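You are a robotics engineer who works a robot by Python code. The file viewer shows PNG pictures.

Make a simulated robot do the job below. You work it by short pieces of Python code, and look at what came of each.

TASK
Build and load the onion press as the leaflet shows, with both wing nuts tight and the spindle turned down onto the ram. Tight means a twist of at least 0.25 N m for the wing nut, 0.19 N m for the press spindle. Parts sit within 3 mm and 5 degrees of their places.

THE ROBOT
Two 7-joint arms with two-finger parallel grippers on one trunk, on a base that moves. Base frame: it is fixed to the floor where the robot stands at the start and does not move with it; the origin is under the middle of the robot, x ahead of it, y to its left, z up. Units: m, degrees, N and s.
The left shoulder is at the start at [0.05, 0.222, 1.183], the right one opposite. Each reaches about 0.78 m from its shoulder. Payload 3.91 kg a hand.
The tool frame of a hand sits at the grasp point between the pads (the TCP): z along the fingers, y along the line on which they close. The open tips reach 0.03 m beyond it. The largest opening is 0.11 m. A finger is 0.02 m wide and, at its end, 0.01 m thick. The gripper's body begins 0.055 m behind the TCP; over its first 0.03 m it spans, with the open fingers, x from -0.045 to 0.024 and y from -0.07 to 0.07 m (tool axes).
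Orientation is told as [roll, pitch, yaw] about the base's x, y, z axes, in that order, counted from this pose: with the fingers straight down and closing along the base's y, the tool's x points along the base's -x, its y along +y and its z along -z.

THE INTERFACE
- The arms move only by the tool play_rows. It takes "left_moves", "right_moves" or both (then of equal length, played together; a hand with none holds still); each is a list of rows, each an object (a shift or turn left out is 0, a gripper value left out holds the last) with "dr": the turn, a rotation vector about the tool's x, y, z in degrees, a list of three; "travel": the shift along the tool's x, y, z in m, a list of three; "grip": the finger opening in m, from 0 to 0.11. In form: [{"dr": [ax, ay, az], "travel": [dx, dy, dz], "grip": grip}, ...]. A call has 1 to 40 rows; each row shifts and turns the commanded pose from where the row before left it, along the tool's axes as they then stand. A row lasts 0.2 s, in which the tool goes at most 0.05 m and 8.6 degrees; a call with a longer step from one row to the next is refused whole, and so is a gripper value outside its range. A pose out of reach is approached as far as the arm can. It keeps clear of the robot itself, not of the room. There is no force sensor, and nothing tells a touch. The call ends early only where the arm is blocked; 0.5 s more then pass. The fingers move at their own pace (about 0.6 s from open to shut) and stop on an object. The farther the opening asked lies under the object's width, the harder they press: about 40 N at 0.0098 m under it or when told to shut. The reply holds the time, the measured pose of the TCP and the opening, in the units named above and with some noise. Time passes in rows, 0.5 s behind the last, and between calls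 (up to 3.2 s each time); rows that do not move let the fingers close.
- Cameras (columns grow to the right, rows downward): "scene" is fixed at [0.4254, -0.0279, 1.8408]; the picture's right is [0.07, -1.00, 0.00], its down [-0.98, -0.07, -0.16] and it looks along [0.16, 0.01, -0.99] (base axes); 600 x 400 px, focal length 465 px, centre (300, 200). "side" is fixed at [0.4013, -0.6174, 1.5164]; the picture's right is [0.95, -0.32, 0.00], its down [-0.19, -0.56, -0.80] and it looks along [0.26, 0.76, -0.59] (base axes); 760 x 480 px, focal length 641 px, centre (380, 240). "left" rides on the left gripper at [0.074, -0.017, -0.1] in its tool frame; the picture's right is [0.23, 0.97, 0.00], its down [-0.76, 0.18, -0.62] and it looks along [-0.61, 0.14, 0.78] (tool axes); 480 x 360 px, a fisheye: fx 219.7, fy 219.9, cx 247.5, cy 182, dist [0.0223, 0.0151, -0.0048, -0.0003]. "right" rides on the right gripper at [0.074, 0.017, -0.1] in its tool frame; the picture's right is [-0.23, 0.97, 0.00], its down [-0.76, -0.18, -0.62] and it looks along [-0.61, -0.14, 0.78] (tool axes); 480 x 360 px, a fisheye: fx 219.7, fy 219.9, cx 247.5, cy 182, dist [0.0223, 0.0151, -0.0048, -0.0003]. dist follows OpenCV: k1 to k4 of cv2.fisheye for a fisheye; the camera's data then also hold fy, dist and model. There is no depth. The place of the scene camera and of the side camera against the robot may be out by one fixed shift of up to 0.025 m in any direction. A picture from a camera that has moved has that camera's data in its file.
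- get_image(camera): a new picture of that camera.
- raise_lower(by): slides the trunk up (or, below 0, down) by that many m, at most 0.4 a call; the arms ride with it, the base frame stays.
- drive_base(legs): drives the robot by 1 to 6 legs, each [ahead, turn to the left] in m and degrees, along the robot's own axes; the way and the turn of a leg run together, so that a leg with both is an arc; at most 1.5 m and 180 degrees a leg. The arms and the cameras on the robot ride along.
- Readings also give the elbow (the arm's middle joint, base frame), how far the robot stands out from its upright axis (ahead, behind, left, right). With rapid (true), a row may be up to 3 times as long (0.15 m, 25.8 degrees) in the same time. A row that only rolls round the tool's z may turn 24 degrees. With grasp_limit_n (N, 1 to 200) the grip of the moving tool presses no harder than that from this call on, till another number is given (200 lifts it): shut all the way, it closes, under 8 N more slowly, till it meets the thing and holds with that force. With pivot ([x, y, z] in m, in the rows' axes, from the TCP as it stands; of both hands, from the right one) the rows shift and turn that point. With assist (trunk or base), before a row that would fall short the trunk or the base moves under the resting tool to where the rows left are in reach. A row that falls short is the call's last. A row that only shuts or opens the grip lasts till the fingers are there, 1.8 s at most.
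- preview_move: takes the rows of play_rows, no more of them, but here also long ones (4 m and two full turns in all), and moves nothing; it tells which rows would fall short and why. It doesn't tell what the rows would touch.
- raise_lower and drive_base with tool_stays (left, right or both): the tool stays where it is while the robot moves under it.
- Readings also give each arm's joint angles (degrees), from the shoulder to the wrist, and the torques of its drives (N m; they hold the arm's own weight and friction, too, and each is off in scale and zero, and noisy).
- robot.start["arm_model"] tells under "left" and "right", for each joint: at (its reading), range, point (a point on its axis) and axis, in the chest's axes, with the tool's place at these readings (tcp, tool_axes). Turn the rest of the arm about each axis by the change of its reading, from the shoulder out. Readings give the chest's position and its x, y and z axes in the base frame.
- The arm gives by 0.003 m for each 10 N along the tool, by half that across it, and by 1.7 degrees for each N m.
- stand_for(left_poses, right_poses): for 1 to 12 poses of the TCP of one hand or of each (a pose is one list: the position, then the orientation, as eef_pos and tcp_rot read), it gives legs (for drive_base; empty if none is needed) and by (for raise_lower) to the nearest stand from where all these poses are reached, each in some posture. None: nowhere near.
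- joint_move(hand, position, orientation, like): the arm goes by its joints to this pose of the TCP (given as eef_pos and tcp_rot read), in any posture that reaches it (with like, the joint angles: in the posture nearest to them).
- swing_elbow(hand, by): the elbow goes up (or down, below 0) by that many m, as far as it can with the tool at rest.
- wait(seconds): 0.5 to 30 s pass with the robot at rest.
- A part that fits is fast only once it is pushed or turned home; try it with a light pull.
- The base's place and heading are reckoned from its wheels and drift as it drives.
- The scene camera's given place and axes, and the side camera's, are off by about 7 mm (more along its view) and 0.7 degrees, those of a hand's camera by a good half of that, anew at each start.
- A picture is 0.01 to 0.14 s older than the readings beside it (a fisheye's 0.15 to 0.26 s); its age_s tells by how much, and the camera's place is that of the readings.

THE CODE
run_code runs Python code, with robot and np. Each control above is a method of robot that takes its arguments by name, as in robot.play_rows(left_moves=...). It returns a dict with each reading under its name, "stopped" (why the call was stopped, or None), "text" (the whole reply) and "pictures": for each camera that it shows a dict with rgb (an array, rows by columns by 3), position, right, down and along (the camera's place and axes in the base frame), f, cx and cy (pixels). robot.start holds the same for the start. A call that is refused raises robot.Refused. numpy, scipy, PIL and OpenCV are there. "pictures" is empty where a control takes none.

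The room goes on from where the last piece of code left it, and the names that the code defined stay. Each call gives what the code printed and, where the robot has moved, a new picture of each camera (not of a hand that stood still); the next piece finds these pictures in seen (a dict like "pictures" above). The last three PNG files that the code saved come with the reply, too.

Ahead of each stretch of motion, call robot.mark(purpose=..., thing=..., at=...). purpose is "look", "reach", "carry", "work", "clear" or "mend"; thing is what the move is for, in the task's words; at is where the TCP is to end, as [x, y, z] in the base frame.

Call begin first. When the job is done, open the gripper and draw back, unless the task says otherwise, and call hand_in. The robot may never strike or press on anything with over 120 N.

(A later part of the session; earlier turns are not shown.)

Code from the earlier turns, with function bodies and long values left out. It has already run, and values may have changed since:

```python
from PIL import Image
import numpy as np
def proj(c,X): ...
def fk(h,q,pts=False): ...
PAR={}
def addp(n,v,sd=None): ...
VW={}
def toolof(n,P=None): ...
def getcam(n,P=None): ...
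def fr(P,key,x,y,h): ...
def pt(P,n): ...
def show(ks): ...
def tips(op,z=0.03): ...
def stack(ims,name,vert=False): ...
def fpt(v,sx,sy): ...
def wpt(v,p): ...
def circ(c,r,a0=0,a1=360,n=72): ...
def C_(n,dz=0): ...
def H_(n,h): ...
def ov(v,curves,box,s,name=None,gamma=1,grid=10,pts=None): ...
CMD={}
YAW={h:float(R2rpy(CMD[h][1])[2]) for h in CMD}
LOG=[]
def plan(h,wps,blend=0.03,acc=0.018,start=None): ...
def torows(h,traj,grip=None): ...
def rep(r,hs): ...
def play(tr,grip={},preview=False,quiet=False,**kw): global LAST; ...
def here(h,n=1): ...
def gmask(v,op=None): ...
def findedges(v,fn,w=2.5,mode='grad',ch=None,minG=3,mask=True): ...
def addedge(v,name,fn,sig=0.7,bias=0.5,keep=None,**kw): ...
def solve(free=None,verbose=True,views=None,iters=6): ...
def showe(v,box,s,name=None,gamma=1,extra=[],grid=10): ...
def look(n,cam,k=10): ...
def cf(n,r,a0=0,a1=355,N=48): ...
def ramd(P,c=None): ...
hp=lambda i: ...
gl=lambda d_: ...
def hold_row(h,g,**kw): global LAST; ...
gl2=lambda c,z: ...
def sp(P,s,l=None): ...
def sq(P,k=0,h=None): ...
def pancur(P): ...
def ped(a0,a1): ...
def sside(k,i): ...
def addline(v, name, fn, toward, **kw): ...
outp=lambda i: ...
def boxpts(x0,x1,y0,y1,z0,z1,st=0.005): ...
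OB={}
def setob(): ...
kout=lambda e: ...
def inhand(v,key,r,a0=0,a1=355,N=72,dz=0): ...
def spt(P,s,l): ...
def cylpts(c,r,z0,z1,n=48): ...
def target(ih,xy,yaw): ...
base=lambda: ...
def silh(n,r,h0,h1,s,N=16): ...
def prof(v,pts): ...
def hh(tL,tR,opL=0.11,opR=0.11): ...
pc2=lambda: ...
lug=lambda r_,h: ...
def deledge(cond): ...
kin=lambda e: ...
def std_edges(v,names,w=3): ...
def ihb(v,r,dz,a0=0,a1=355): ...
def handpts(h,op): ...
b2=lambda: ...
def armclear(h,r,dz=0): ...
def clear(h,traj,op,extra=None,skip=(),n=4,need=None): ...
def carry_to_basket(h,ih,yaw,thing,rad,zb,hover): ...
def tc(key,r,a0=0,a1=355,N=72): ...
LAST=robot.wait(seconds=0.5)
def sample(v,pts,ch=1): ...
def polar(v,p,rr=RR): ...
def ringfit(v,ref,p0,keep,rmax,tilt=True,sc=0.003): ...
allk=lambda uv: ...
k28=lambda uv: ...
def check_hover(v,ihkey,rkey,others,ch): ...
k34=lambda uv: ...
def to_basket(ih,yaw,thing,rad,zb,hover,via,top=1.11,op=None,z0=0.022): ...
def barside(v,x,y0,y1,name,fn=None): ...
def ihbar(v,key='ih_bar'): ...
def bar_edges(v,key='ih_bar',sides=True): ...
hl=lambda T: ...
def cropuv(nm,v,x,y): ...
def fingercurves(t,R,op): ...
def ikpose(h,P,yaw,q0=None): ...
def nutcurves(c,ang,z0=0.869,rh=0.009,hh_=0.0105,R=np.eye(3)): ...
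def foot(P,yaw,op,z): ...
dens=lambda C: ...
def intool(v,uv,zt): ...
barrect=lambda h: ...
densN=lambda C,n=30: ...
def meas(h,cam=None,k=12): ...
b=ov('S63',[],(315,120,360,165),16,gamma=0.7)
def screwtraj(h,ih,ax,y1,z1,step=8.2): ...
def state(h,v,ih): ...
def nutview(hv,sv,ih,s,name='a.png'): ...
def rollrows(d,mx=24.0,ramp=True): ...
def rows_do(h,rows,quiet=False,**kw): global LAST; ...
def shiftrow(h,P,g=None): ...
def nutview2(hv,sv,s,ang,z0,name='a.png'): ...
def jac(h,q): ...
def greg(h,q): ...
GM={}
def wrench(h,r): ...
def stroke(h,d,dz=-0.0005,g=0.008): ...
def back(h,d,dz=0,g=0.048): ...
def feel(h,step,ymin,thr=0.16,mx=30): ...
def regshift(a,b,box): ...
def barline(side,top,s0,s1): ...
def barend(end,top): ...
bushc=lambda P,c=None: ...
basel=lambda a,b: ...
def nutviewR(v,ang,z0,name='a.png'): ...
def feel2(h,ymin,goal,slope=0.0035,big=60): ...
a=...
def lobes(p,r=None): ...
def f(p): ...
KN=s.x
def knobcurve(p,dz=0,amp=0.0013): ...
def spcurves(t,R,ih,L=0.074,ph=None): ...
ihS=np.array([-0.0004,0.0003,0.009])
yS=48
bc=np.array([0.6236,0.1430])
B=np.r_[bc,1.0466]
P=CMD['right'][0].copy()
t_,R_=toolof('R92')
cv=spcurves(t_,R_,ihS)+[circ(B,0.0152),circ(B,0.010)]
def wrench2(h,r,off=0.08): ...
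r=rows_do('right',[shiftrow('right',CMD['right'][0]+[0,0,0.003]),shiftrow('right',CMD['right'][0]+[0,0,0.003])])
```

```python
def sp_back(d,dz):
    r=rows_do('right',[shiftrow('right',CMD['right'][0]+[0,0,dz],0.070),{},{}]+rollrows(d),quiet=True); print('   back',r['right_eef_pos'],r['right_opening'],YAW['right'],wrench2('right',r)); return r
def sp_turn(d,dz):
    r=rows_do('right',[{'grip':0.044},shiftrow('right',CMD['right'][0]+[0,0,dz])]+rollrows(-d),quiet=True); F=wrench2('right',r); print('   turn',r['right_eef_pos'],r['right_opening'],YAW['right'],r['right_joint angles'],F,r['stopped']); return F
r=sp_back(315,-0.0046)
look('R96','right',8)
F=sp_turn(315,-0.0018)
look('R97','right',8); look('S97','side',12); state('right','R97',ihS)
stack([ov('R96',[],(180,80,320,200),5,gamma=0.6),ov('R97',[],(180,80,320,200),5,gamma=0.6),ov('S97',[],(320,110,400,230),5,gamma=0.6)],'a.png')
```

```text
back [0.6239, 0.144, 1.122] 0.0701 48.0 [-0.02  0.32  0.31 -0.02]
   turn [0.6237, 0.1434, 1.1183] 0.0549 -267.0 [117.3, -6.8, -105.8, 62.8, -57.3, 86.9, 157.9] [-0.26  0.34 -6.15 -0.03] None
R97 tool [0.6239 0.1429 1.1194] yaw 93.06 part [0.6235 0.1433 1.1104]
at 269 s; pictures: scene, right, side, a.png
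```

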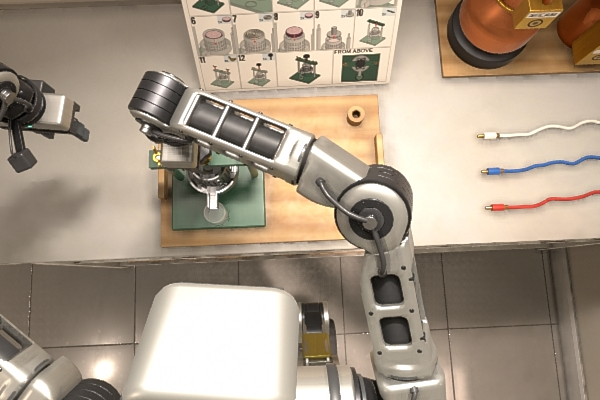

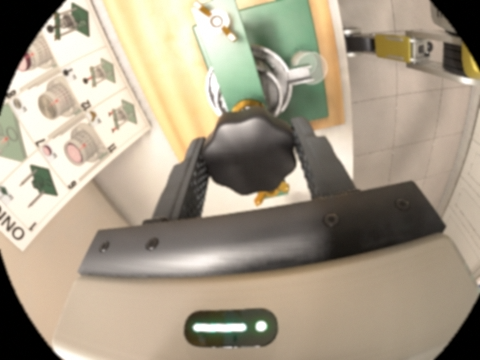

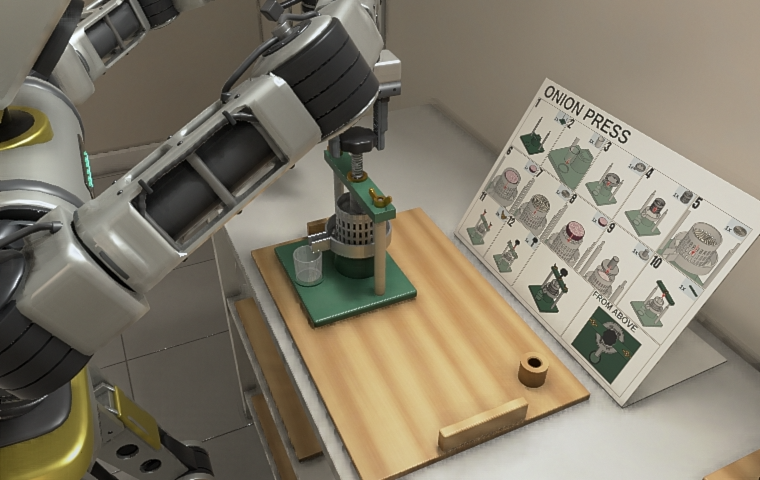

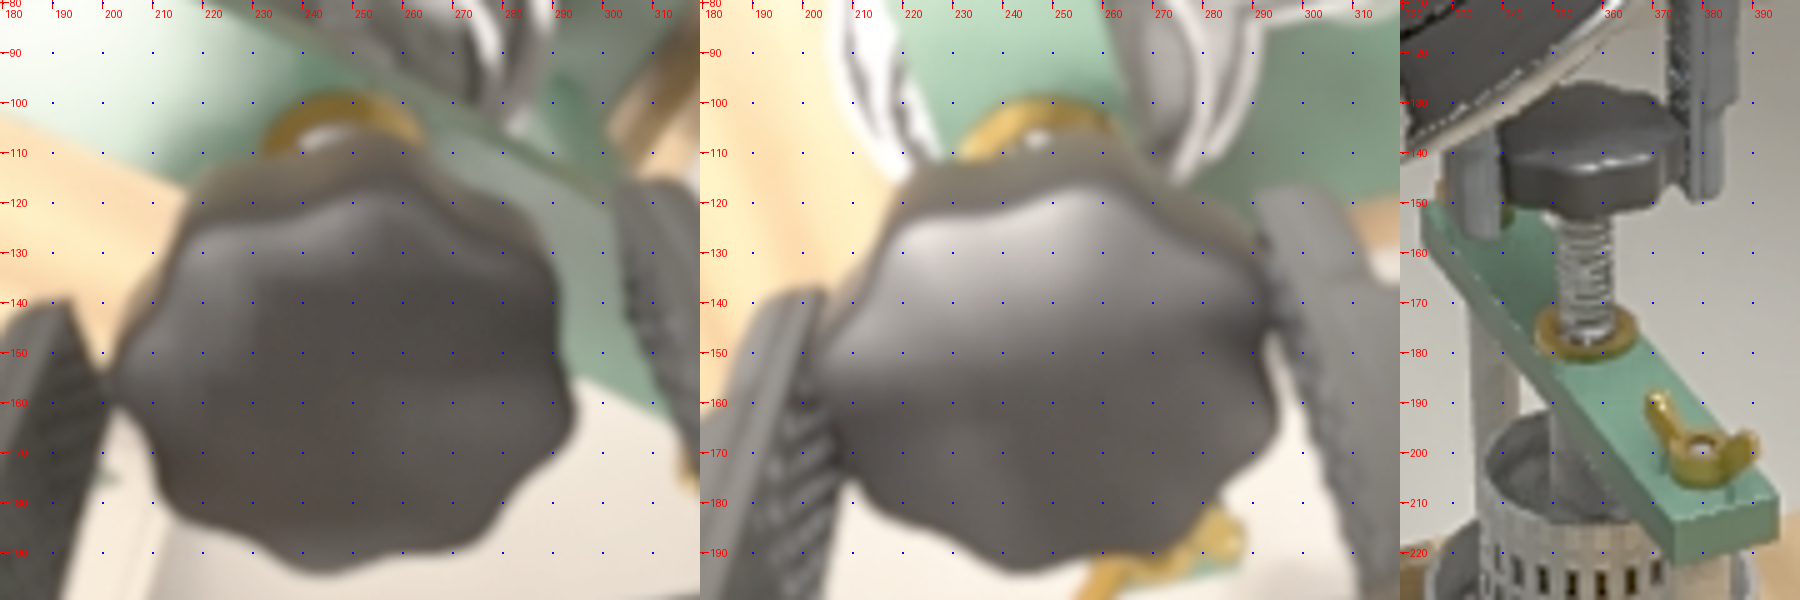

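```python
dzb=-0.002
for k in range(4):
    r=sp_back(315,dzb)
    F=sp_turn(315,-0.0022)
    assert abs(F[3])<0.12
    dzb=float(np.clip(F[2]*0.00040,-0.003,0))
    dzb=min(dzb,-0.0012)
look('R98','right',8); look('S98','side',16); state('right','R98',ihS)
def knobat(z,ph): return [knobcurve(np.r_[bc,z,KN[3],ph]),knobcurve(np.r_[bc,z,KN[3],ph],-0.016)]
ph=7.2+(-267+105.5)
stack([ov('R98',[],(180,80,320,200),5,gamma=0.6),ov('S97',knobat(1.1105,ph),(320,110,400,230),6,gamma=0.6),ov('S98',knobat(1.0965,ph)+[circ([0.6241,0.1425,1.019],0.0107)],(320,110,400,230),6,gamma=0.6)],'a.png')
```

```text
back [0.6233, 0.1431, 1.1172] 0.0702 48.0 [-0.1  -0.06  0.64  0.02]
   turn [0.6229, 0.1441, 1.1144] 0.0548 -267.0 [116.3, -6.7, -105.1, 63.2, -58.5, 87.0, 158.5] [ 0.27 -2.24 -4.55  0.05] None
   back [0.6232, 0.144, 1.1145] 0.0705 48.0 [ 0.05 -0.18  0.07  0.06]
   turn [0.6228, 0.1434, 1.1104] 0.0554 -267.0 [115.3, -6.3, -104.3, 63.7, -59.8, 87.0, 159.0] [-0.06  0.16 -5.86 -0.05] None
   back [0.6242, 0.1431, 1.1092] 0.07 48.0 [-0.45 -0.11  0.62 -0.  ]
   turn [0.6232, 0.1443, 1.106] 0.055 -267.0 [114.8, -6.4, -104.5, 63.9, -60.2, 86.6, 159.3] [-0.1  -2.78 -1.09  0.02] None
   back [0.6252, 0.1435, 1.1078] 0.0701 48.0 [ 0.07  0.1   0.31 -0.03]
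   turn [0.6243, 0.1455, 1.1033] 0.0557 -267.0 [113.8, -6.1, -102.8, 64.2, -62.1, 87.3, 157.8] [ 1.15  0.87 -1.8   1.15] None
Traceback (most recent call last):
  File "code133", line 5, in <module>
    assert abs(F[3])<0.12
           ^^^^^^^^^^^^^^
AssertionError
at 303 s; pictures: scene, right, side
```

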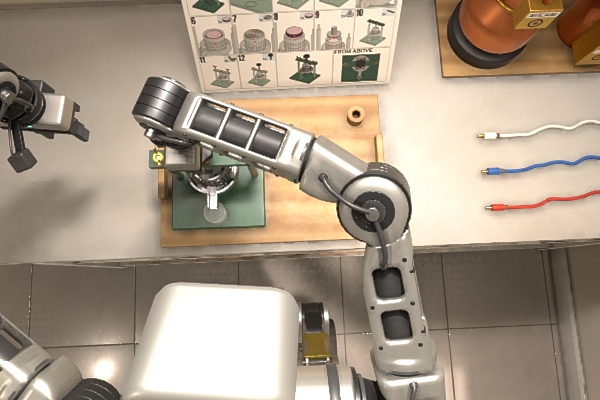

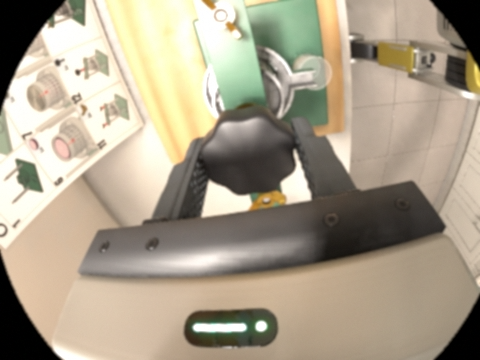

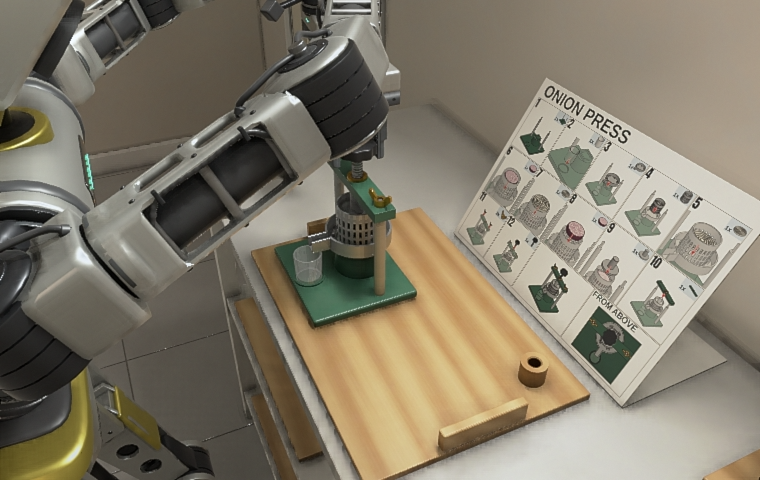

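```python
rep(LAST,['right'])
look('R98','right',12); look('S98','side',16); look('C98','scene',16); look('L98','left',12); state('right','R98',ihS)
print('scene base FL',regshift(VW['C87'][1],VW['C98'][1],(165,210,190,238)),'FR',regshift(VW['C87'][1],VW['C98'][1],(250,210,275,238)),'side FR',regshift(VW['S97'][1],VW['S98'][1],(305,308,345,335)),'BR',regshift(VW['S97'][1],VW['S98'][1],(395,283,425,310)),'FL',regshift(VW['S97'][1],VW['S98'][1],(265,238,290,262)))
print('tray',regshift(VW['C87'][1],VW['C98'][1],(370,220,395,245)),regshift(VW['S97'][1],VW['S98'][1],(515,345,600,410)))
stack([ov('S97',[],(260,140,430,340),5,gamma=0.7),ov('S98',[],(260,140,430,340),5,gamma=0.7)],'a.png')
stack([ov('C87',[],(140,130,280,250),6,gamma=0.7),ov('C98',[],(140,130,280,250),6,gamma=0.7)],'b.png')
stack([ov('L95',[],(0,0,190,130),5,gamma=0.6),ov('L98',[],(0,0,190,130),5,gamma=0.6)],'c.png')
```

```text
right t 302.5 pos [0.6243 0.1455 1.1033] err [ 0.0447  2.498  -0.636 ] rot [-0.1, -0.1, 95.3] cmdyaw -267.0 open 0.0557 
   q [113.8, -6.1, -102.8, 64.2, -62.1, 87.3, 157.8] tau [14.66, 3.48, 4.61, -3.05, 0.4, 0.26, 1.16]
R98 tool [0.6249 0.1451 1.1043] yaw 95.27 part [0.6246 0.1455 1.0953]
scene base FL (array([-0.63, -0.24], dtype=float32), 0.864) FR (array([-0.11,  0.07], dtype=float32), 0.948) side FR (array([-0.12, -0.04], dtype=float32), 0.988) BR (array([-0.07,  0.09], dtype=float32), 0.991) FL (array([ 0.23, -0.06], dtype=float32), 0.992)
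tray (array([2.86, 0.58], dtype=float32), 0.191) (array([-0., -0.], dtype=float32), 0.999)
at 303 s; pictures: a.png, b.png, c.png
```

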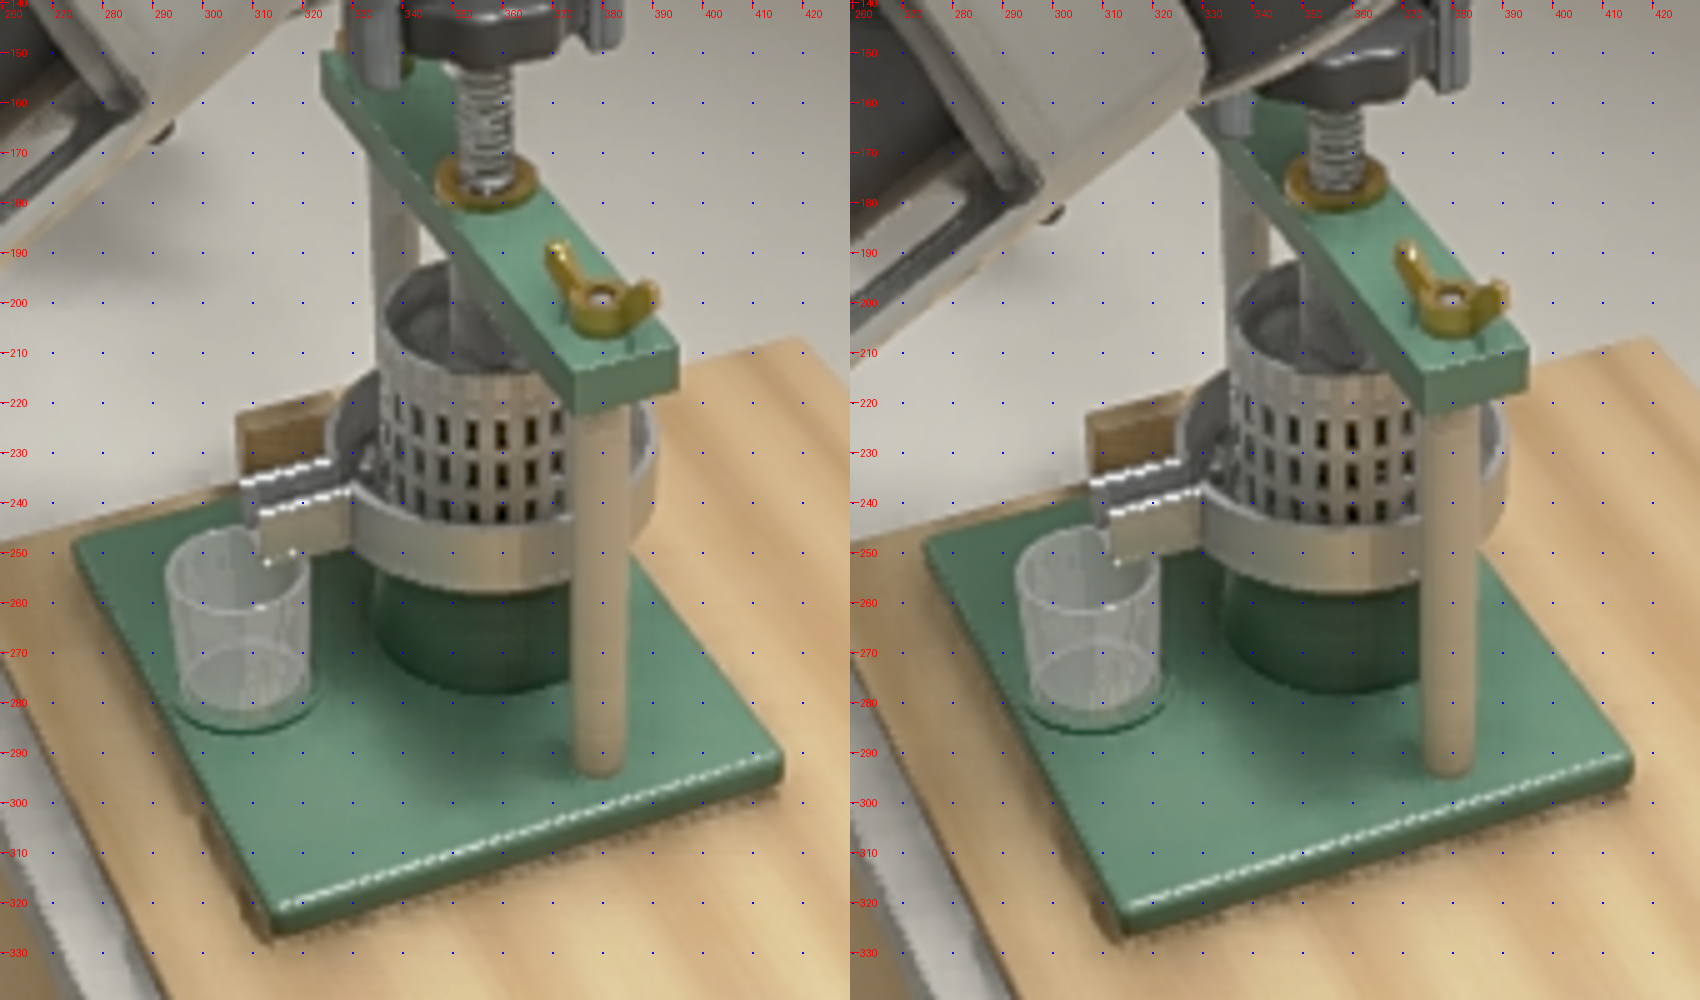

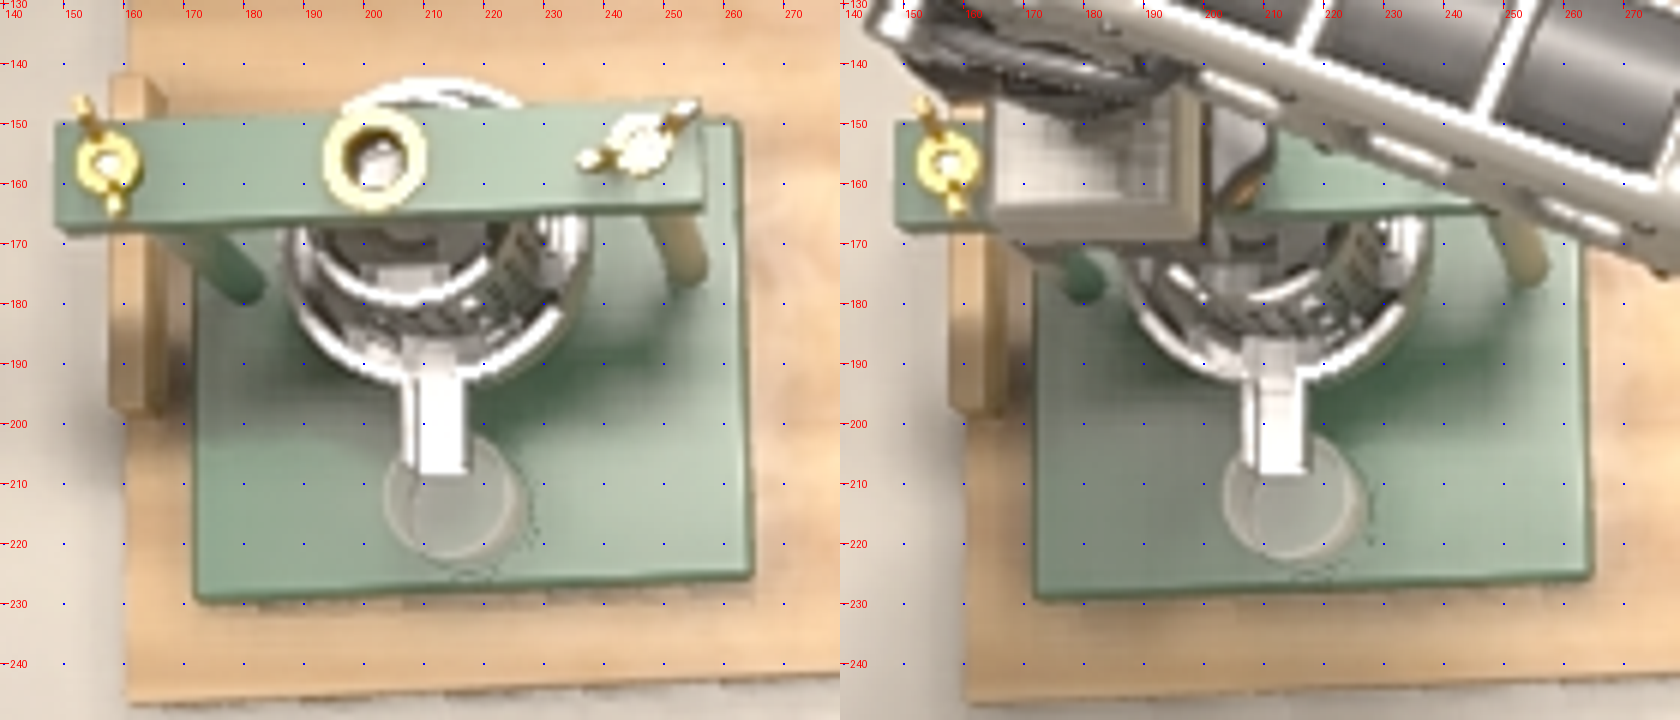

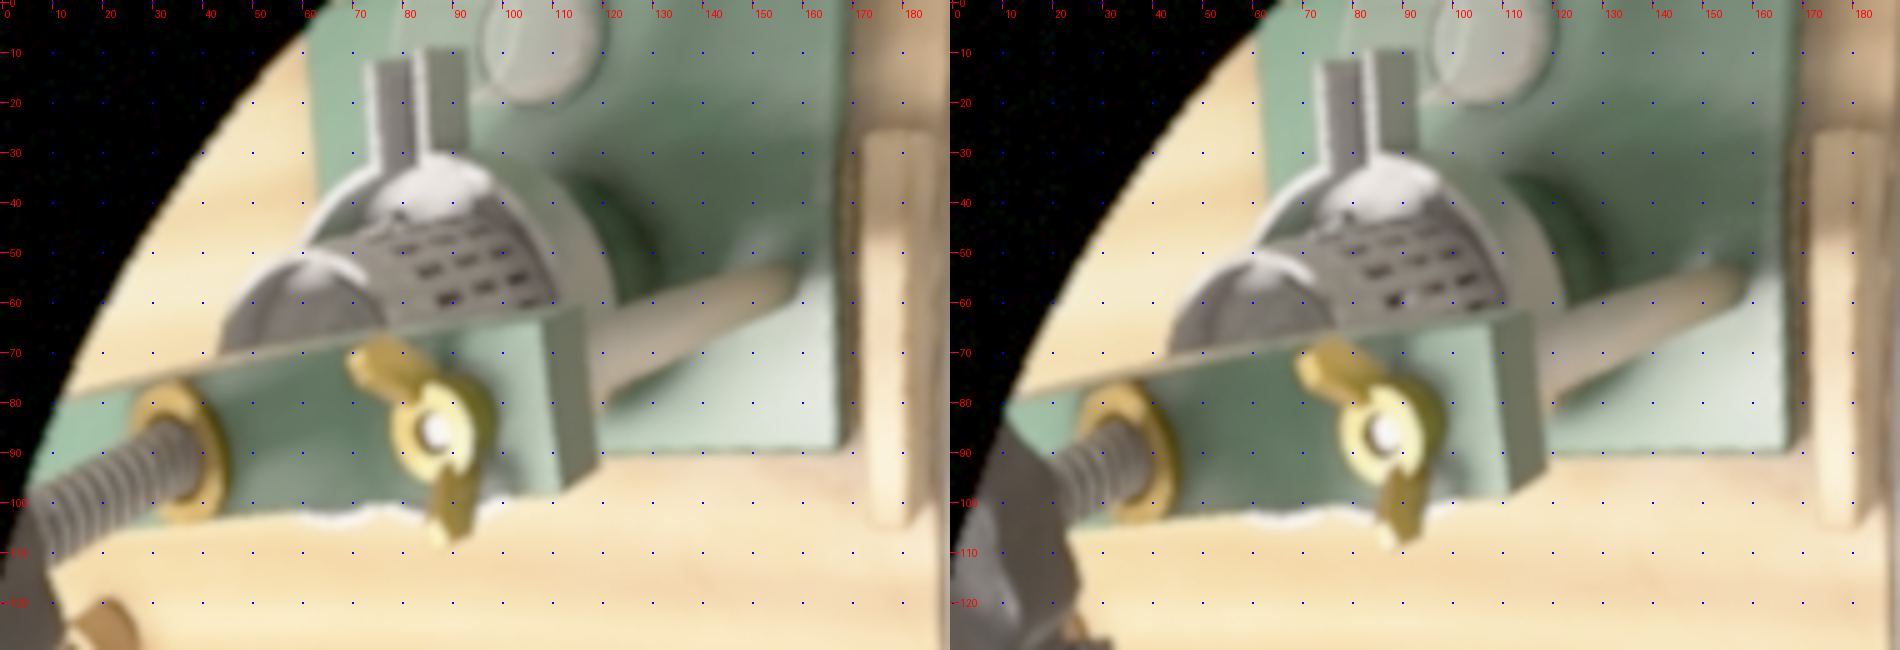

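```python
OB['knob']=(np.r_[bc,1.097],0.029)
PR=CMD['right'][0]; y=YAW['right']
tR=plan('right',[((PR[0],PR[1],1.152),y,0.022),((0.62,-0.02,1.152),-235,0.047),((0.61,-0.22,1.06),-190,0.047)],blend=[0.012,0.06])
clear('right',tR,0.074,need=0.004); play({'right':tR},preview=True)
robot.mark(purpose='clear',thing='press spindle',at=[0.61,-0.22,1.06])
r=rows_do('right',[{'grip':0.074},{}]); print(wrench2('right',r))
assert r['right_opening']>0.072
look('R99','right',8)
r=play({'right':np.vstack([tR,tR[-1:]])})
look('S100','side',20); look('C100','scene',20); look('L100','left',12); look('R100','right',12)
stack([ov('S100',[],(260,125,430,340),5,gamma=0.75),ov('C100',[],(140,115,280,250),7,gamma=0.8)],'a.png')
stack([ov('R98',[],(180,80,320,200),5,gamma=0.6),ov('R99',[],(180,80,320,200),5,gamma=0.6)],'b.png')
```

```text
clearance [('knob', (0.0074, 1)), ('bush', (0.0371, 0)), ('bar4', (0.0384, 0)), ('bar5', (0.0385, 0))]
14 rows: every row is in reach
right t 303.3 pos [0.6243 0.1434 1.1048] err [0.0447 0.398  0.864 ] rot [0.0, -0.1, 93.2] cmdyaw -267.0 open 0.0742 
   q [113.9, -5.9, -102.9, 64.3, -61.9, 87.3, 159.7] tau [13.93, 2.38, 4.87, -2.66, 0.16, -0.05, 0.06]
[ 0.1  -0.03 -0.24  0.06]
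right t 306.8 pos [ 0.6086 -0.2194  1.0601] err [-1.4  0.6  0.1] rot [-0.1, 0.1, 169.8] cmdyaw -190.0 open 0.0742 
   q [109.3, 63.1, -100.4, 113.0, -79.4, 92.8, 65.6] tau [10.5, -2.6, 6.13, -1.28, 0.21, 0.0, -0.02]
at 307 s; pictures: scene, right, side, a.png, b.png
```

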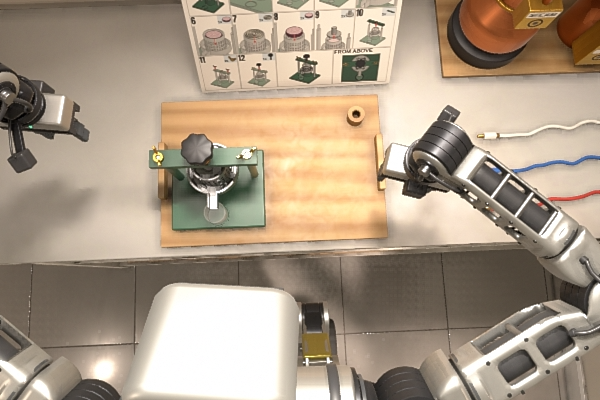

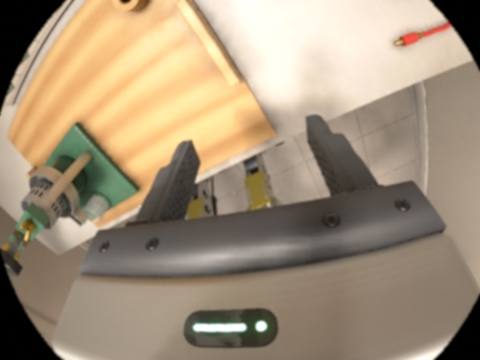

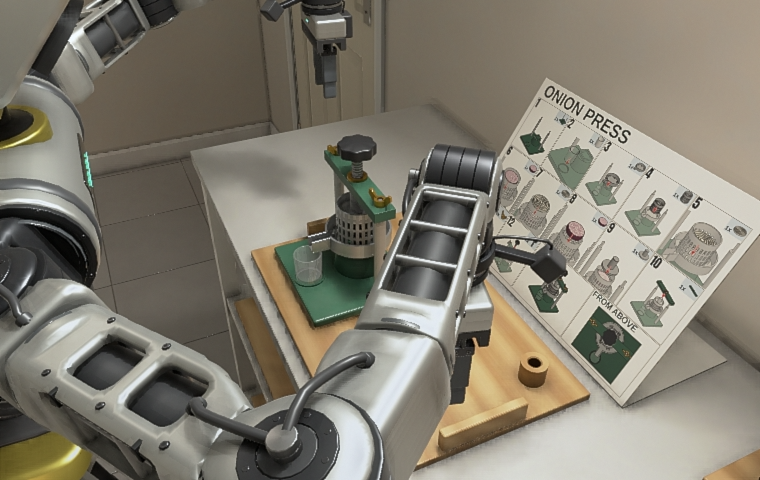

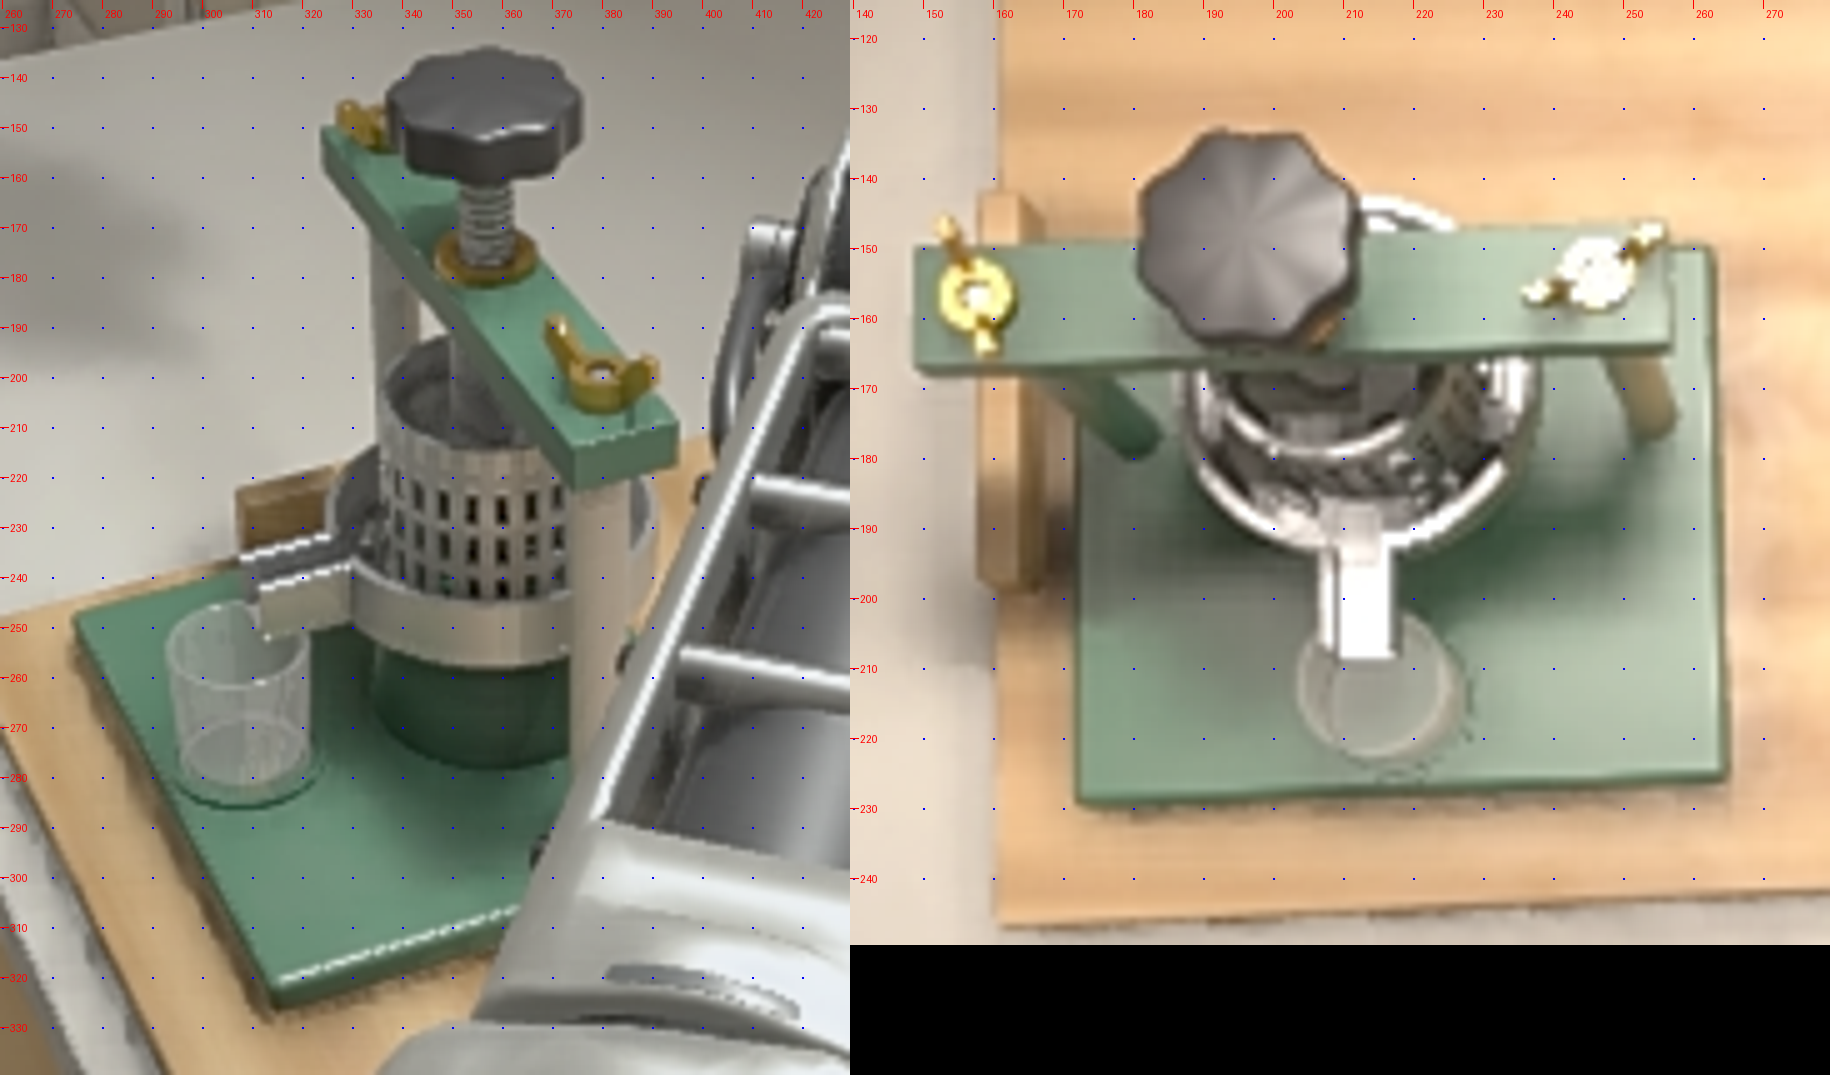

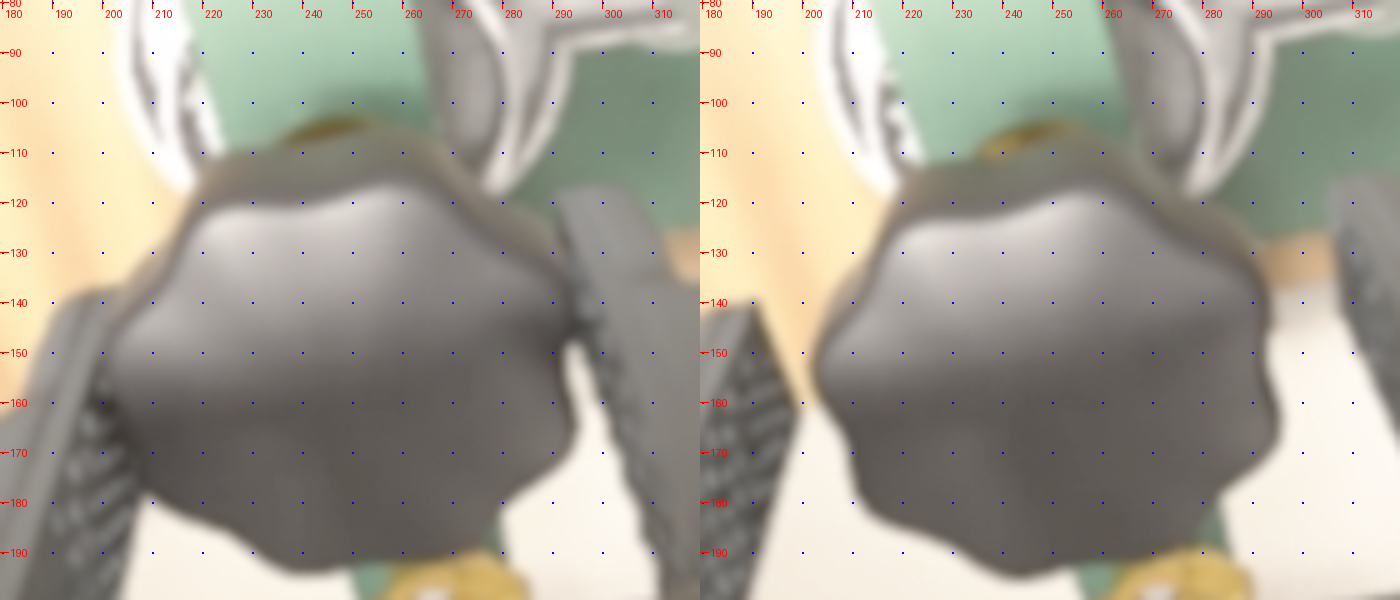

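```python
cS=getcam('S100'); cC=getcam('C100')
best=None
addp('kn2',[0.6236,0.143,1.095,KN[3],20.0],[0.003,0.003,0.005,0.0006,20])
for ph0 in(10,20,30):
    PAR['kn2'][4]=ph0
    uv=proj(cC,knobcurve(PAR['kn2']))
    g=VW['C100'][1]['fl'].mean(2)
    from scipy.ndimage import map_coordinates
    cen=uv.mean(0); s=(map_coordinates(g,(cen+(uv-cen)*1.05)[:,::-1].T,order=1)-map_coordinates(g,(cen+(uv-cen)*0.95)[:,::-1].T,order=1)).mean(); print(ph0,s)
    if best is None or s>best[0]: best=(s,ph0)
ph=best[1]
a=ov('S100',knobat(1.095,ph)+[circ(np.r_[bc,1.02],0.0107)],(325,125,400,220),9,gamma=0.7)
b=ov('R100',[],(0,150,120,285),6,gamma=0.6)
stack([a,b],'a.png')
stack([Image.fromarray(VW['C0'][1]['rgb']).resize((900,600),Image.BICUBIC),Image.fromarray(VW['C100'][1]['rgb']).resize((900,600),Image.BICUBIC)],'b.png')
for nm,box in(('leaflet',(200,5,390,80)),('tray corner',(150,232,185,252)),('kettle',(440,0,560,75)),('base',(165,210,275,238))):
    print(nm,regshift(VW['C0'][1],VW['C100'][1],box))
print('holder',regshift(VW['S90'][1],VW['S100'][1],(515,348,555,392)), LAST['left_opening'],LAST['right_opening'])
```

```text
10 1.7266188
20 -14.010856
30 -15.622991
Traceback (most recent call last):
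  File "code136", line 12, in <module>
    a=ov('S100',knobat(1.095,ph)+[circ(np.r_[bc,1.02],0.0107)],(325,125,400,220),9,gamma=0.7)
                ^^^^^^
NameError: name 'knobat' is not defined
at 307 s; pictures: none, as the robot has not moved
```

```python
def knobat(z,ph): return [knobcurve(np.r_[bc,z,KN[3],ph]),knobcurve(np.r_[bc,z,KN[3],ph],-0.016)]
ph=25
a=ov('S100',knobat(1.095,ph)+[circ(np.r_[bc,1.02],0.0107)],(325,125,400,220),9,gamma=0.7)
b=ov('R100',[],(0,150,120,285),6,gamma=0.6)
stack([a,b],'a.png')
stack([Image.fromarray(VW['C0'][1]['rgb']).resize((900,600),Image.BICUBIC),Image.fromarray(VW['C100'][1]['rgb']).resize((900,600),Image.BICUBIC)],'b.png')
for nm,box in(('leaflet',(200,5,390,80)),('tray corner',(150,232,185,252)),('kettle',(440,0,560,75)),('base',(165,210,275,238))):
    try: print(nm,regshift(VW['C0'][1],VW['C100'][1],box))
    except Exception as e: print(nm,'no fit')
print('holder',regshift(VW['S90'][1],VW['S100'][1],(515,348,555,392)), LAST['left_opening'],LAST['right_opening'])
```

```text
leaflet no fit
tray corner no fit
kettle no fit
base no fit
holder (array([0.01, 0.05], dtype=float32), 0.941) 0.0479 0.0742
at 307 s; pictures: a.png, b.png
```

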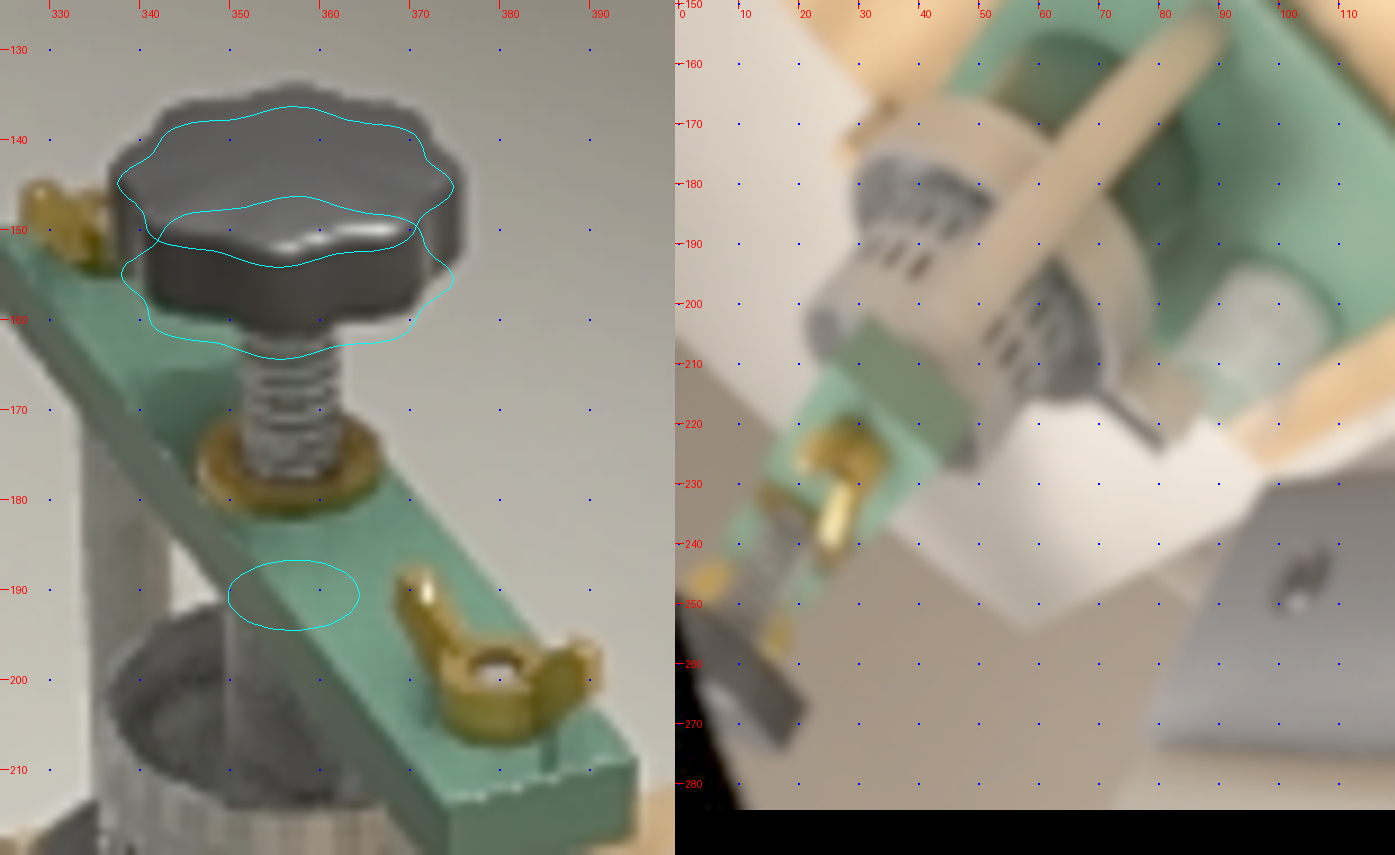

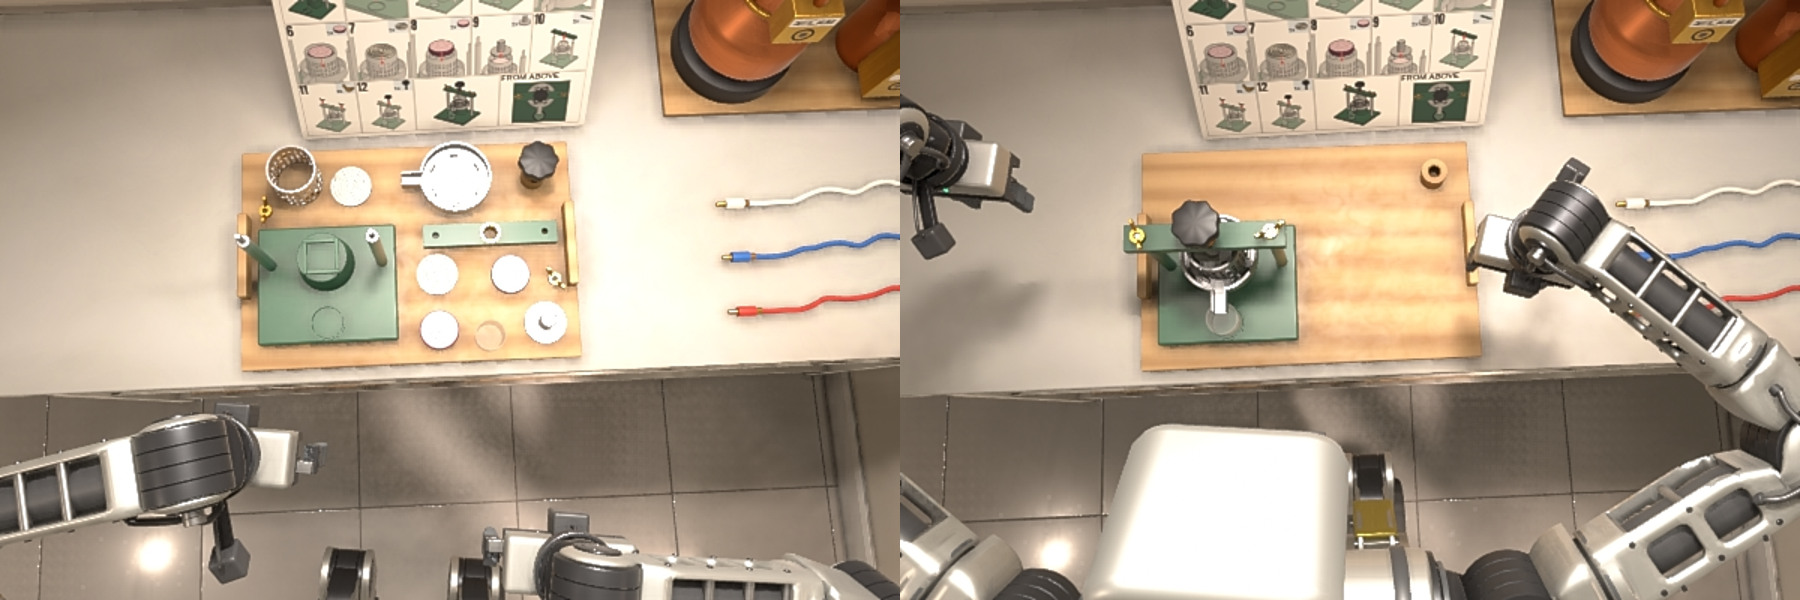

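```python
print([v for v in VW if v[1:].isdigit() and 50<=int(v[1:])<=57])
rt=np.array([0.6241,0.1425,1.0195])
cvr=[circ(rt,0.0107),circ([0.6241,0.1423,1.0006],0.0341)]
ims=[ov('S54',cvr,(325,170,390,225),12,gamma=0.7),ov('S54',[],(325,170,390,225),12,gamma=0.7)]
stack(ims,'a.png')
t_,R_=toolof('R90')
cv=[t_+circ([-0.0004,0.0003,dz],rr)@R_.T for dz,rr in((0.083,0.008),(0.083,0.0062))]+[knobcurve(np.r_[(t_+R_@ihS),KN[3],7.2]),knobcurve(np.r_[(t_+R_@ihS),KN[3],7.2],-0.016)]
a=ov('S90',cv,(520,270,580,345),12,gamma=0.7); b=ov('S90',[],(520,270,580,345),12,gamma=0.7)
stack([a,b],'b.png')
for r_,c_ in LOG:
    if 84<r_['time_s']<96: print(r_['time_s'],r_['right_eef_pos'],r_['right_opening'],wrench('right',r_).round(1))
```

```text
['R50', 'R51', 'L51', 'R52', 'R53', 'R54', 'C54', 'S54', 'R55', 'R56', 'L56', 'C56', 'S56', 'R57']
86.2 [0.5662, -0.1704, 0.9202] 0.042 [-0.5 -0.2  0.8  0. ]
86.7 [0.5662, -0.1702, 0.9202] 0.0214 [-0.1  0.1  0.4  0. ]
90.0 [0.6237, 0.142, 1.0582] 0.0214 [-0.4 -0.2 -1.5 -0.1]
91.2 [0.6238, 0.1423, 1.0335] 0.0214 [-0.1 -0.4 -2.6 -0. ]
91.8 [0.624, 0.1422, 1.0337] 0.0361 [ 0.1 -0.1  0.6  0. ]
95.6 [0.6862, -0.0848, 0.9025] 0.0522 [-0.5  0.   0.1 -0.1]
at 307 s; pictures: a.png, b.png
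```

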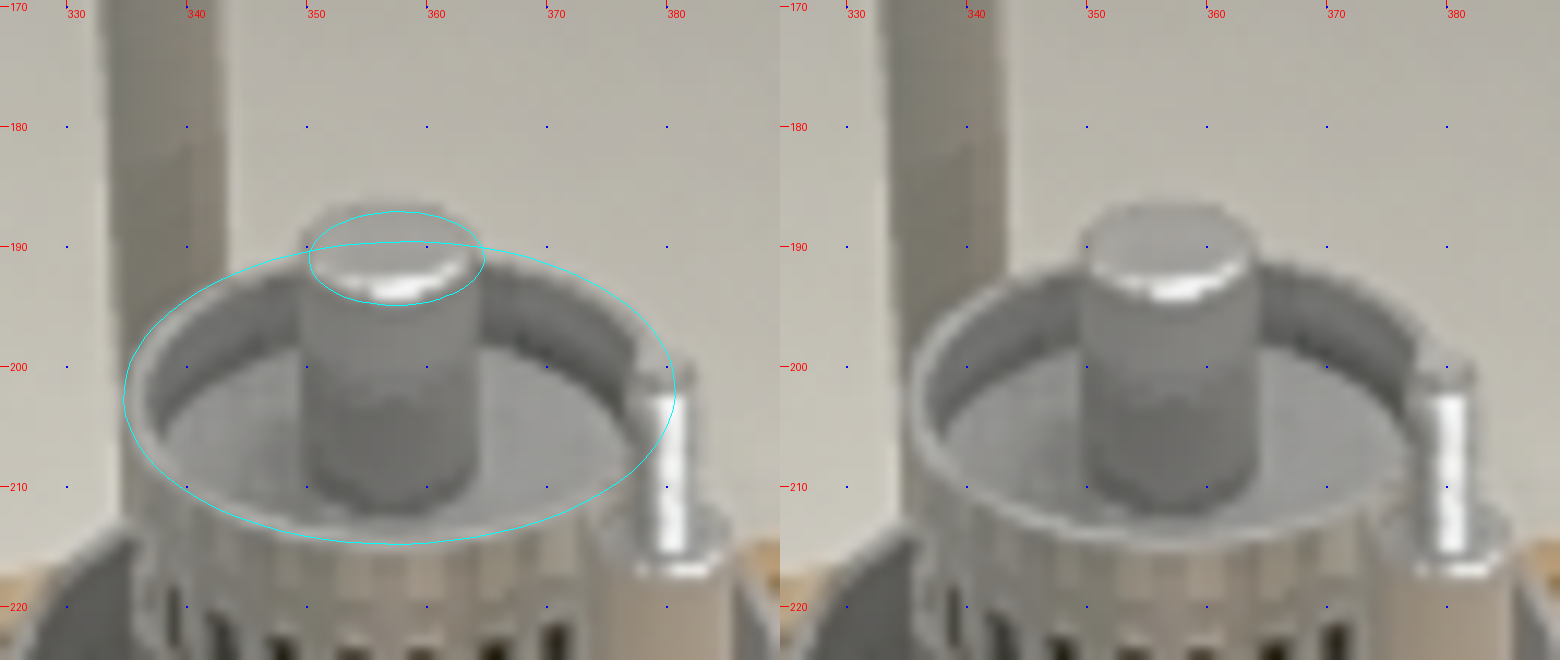

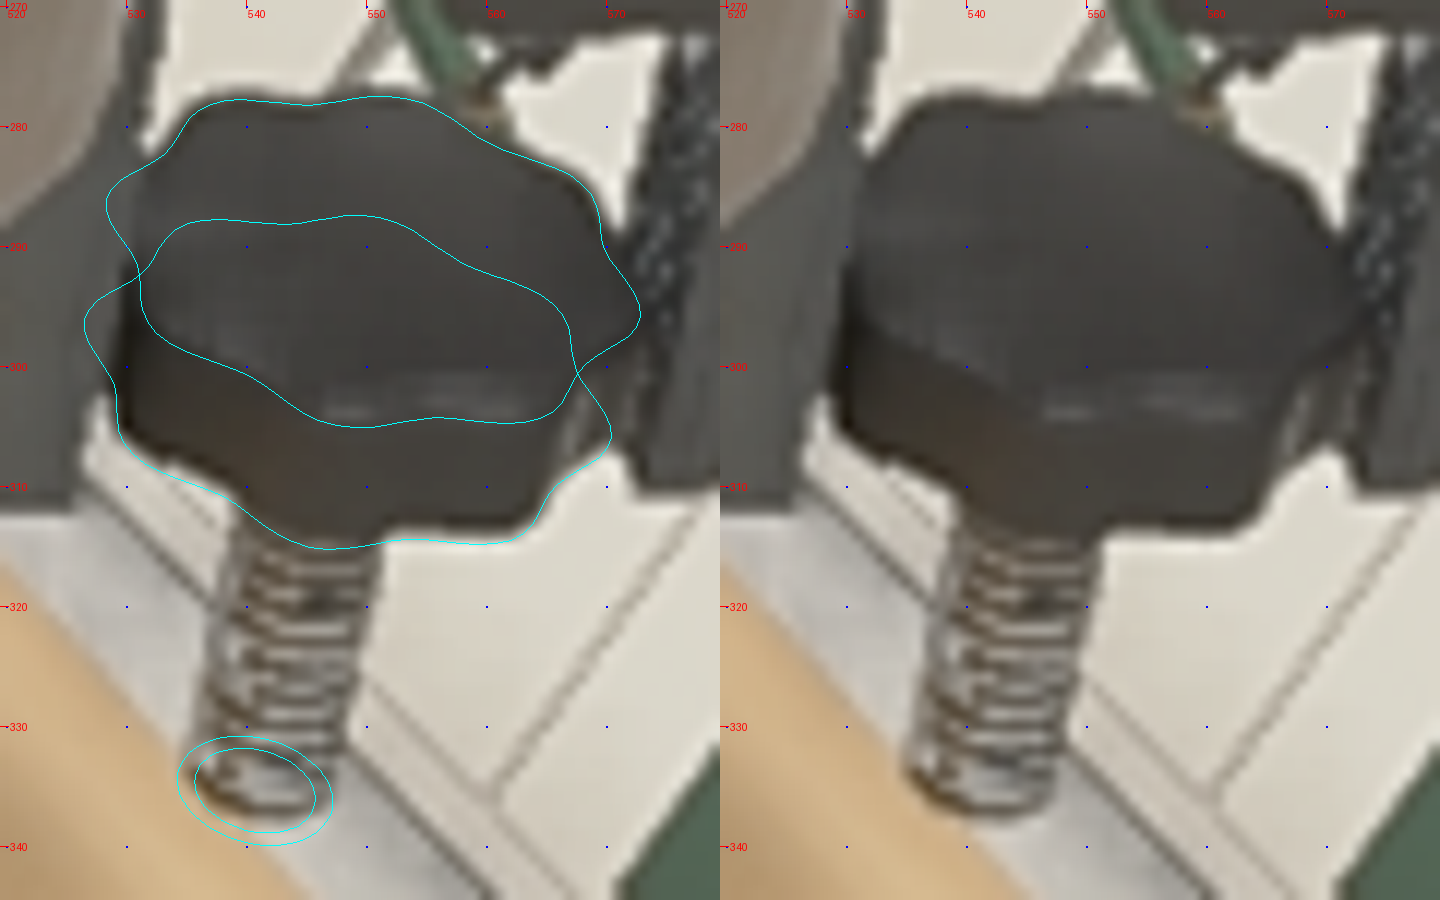

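Request:
hand_in()

```text
Handed in.
```

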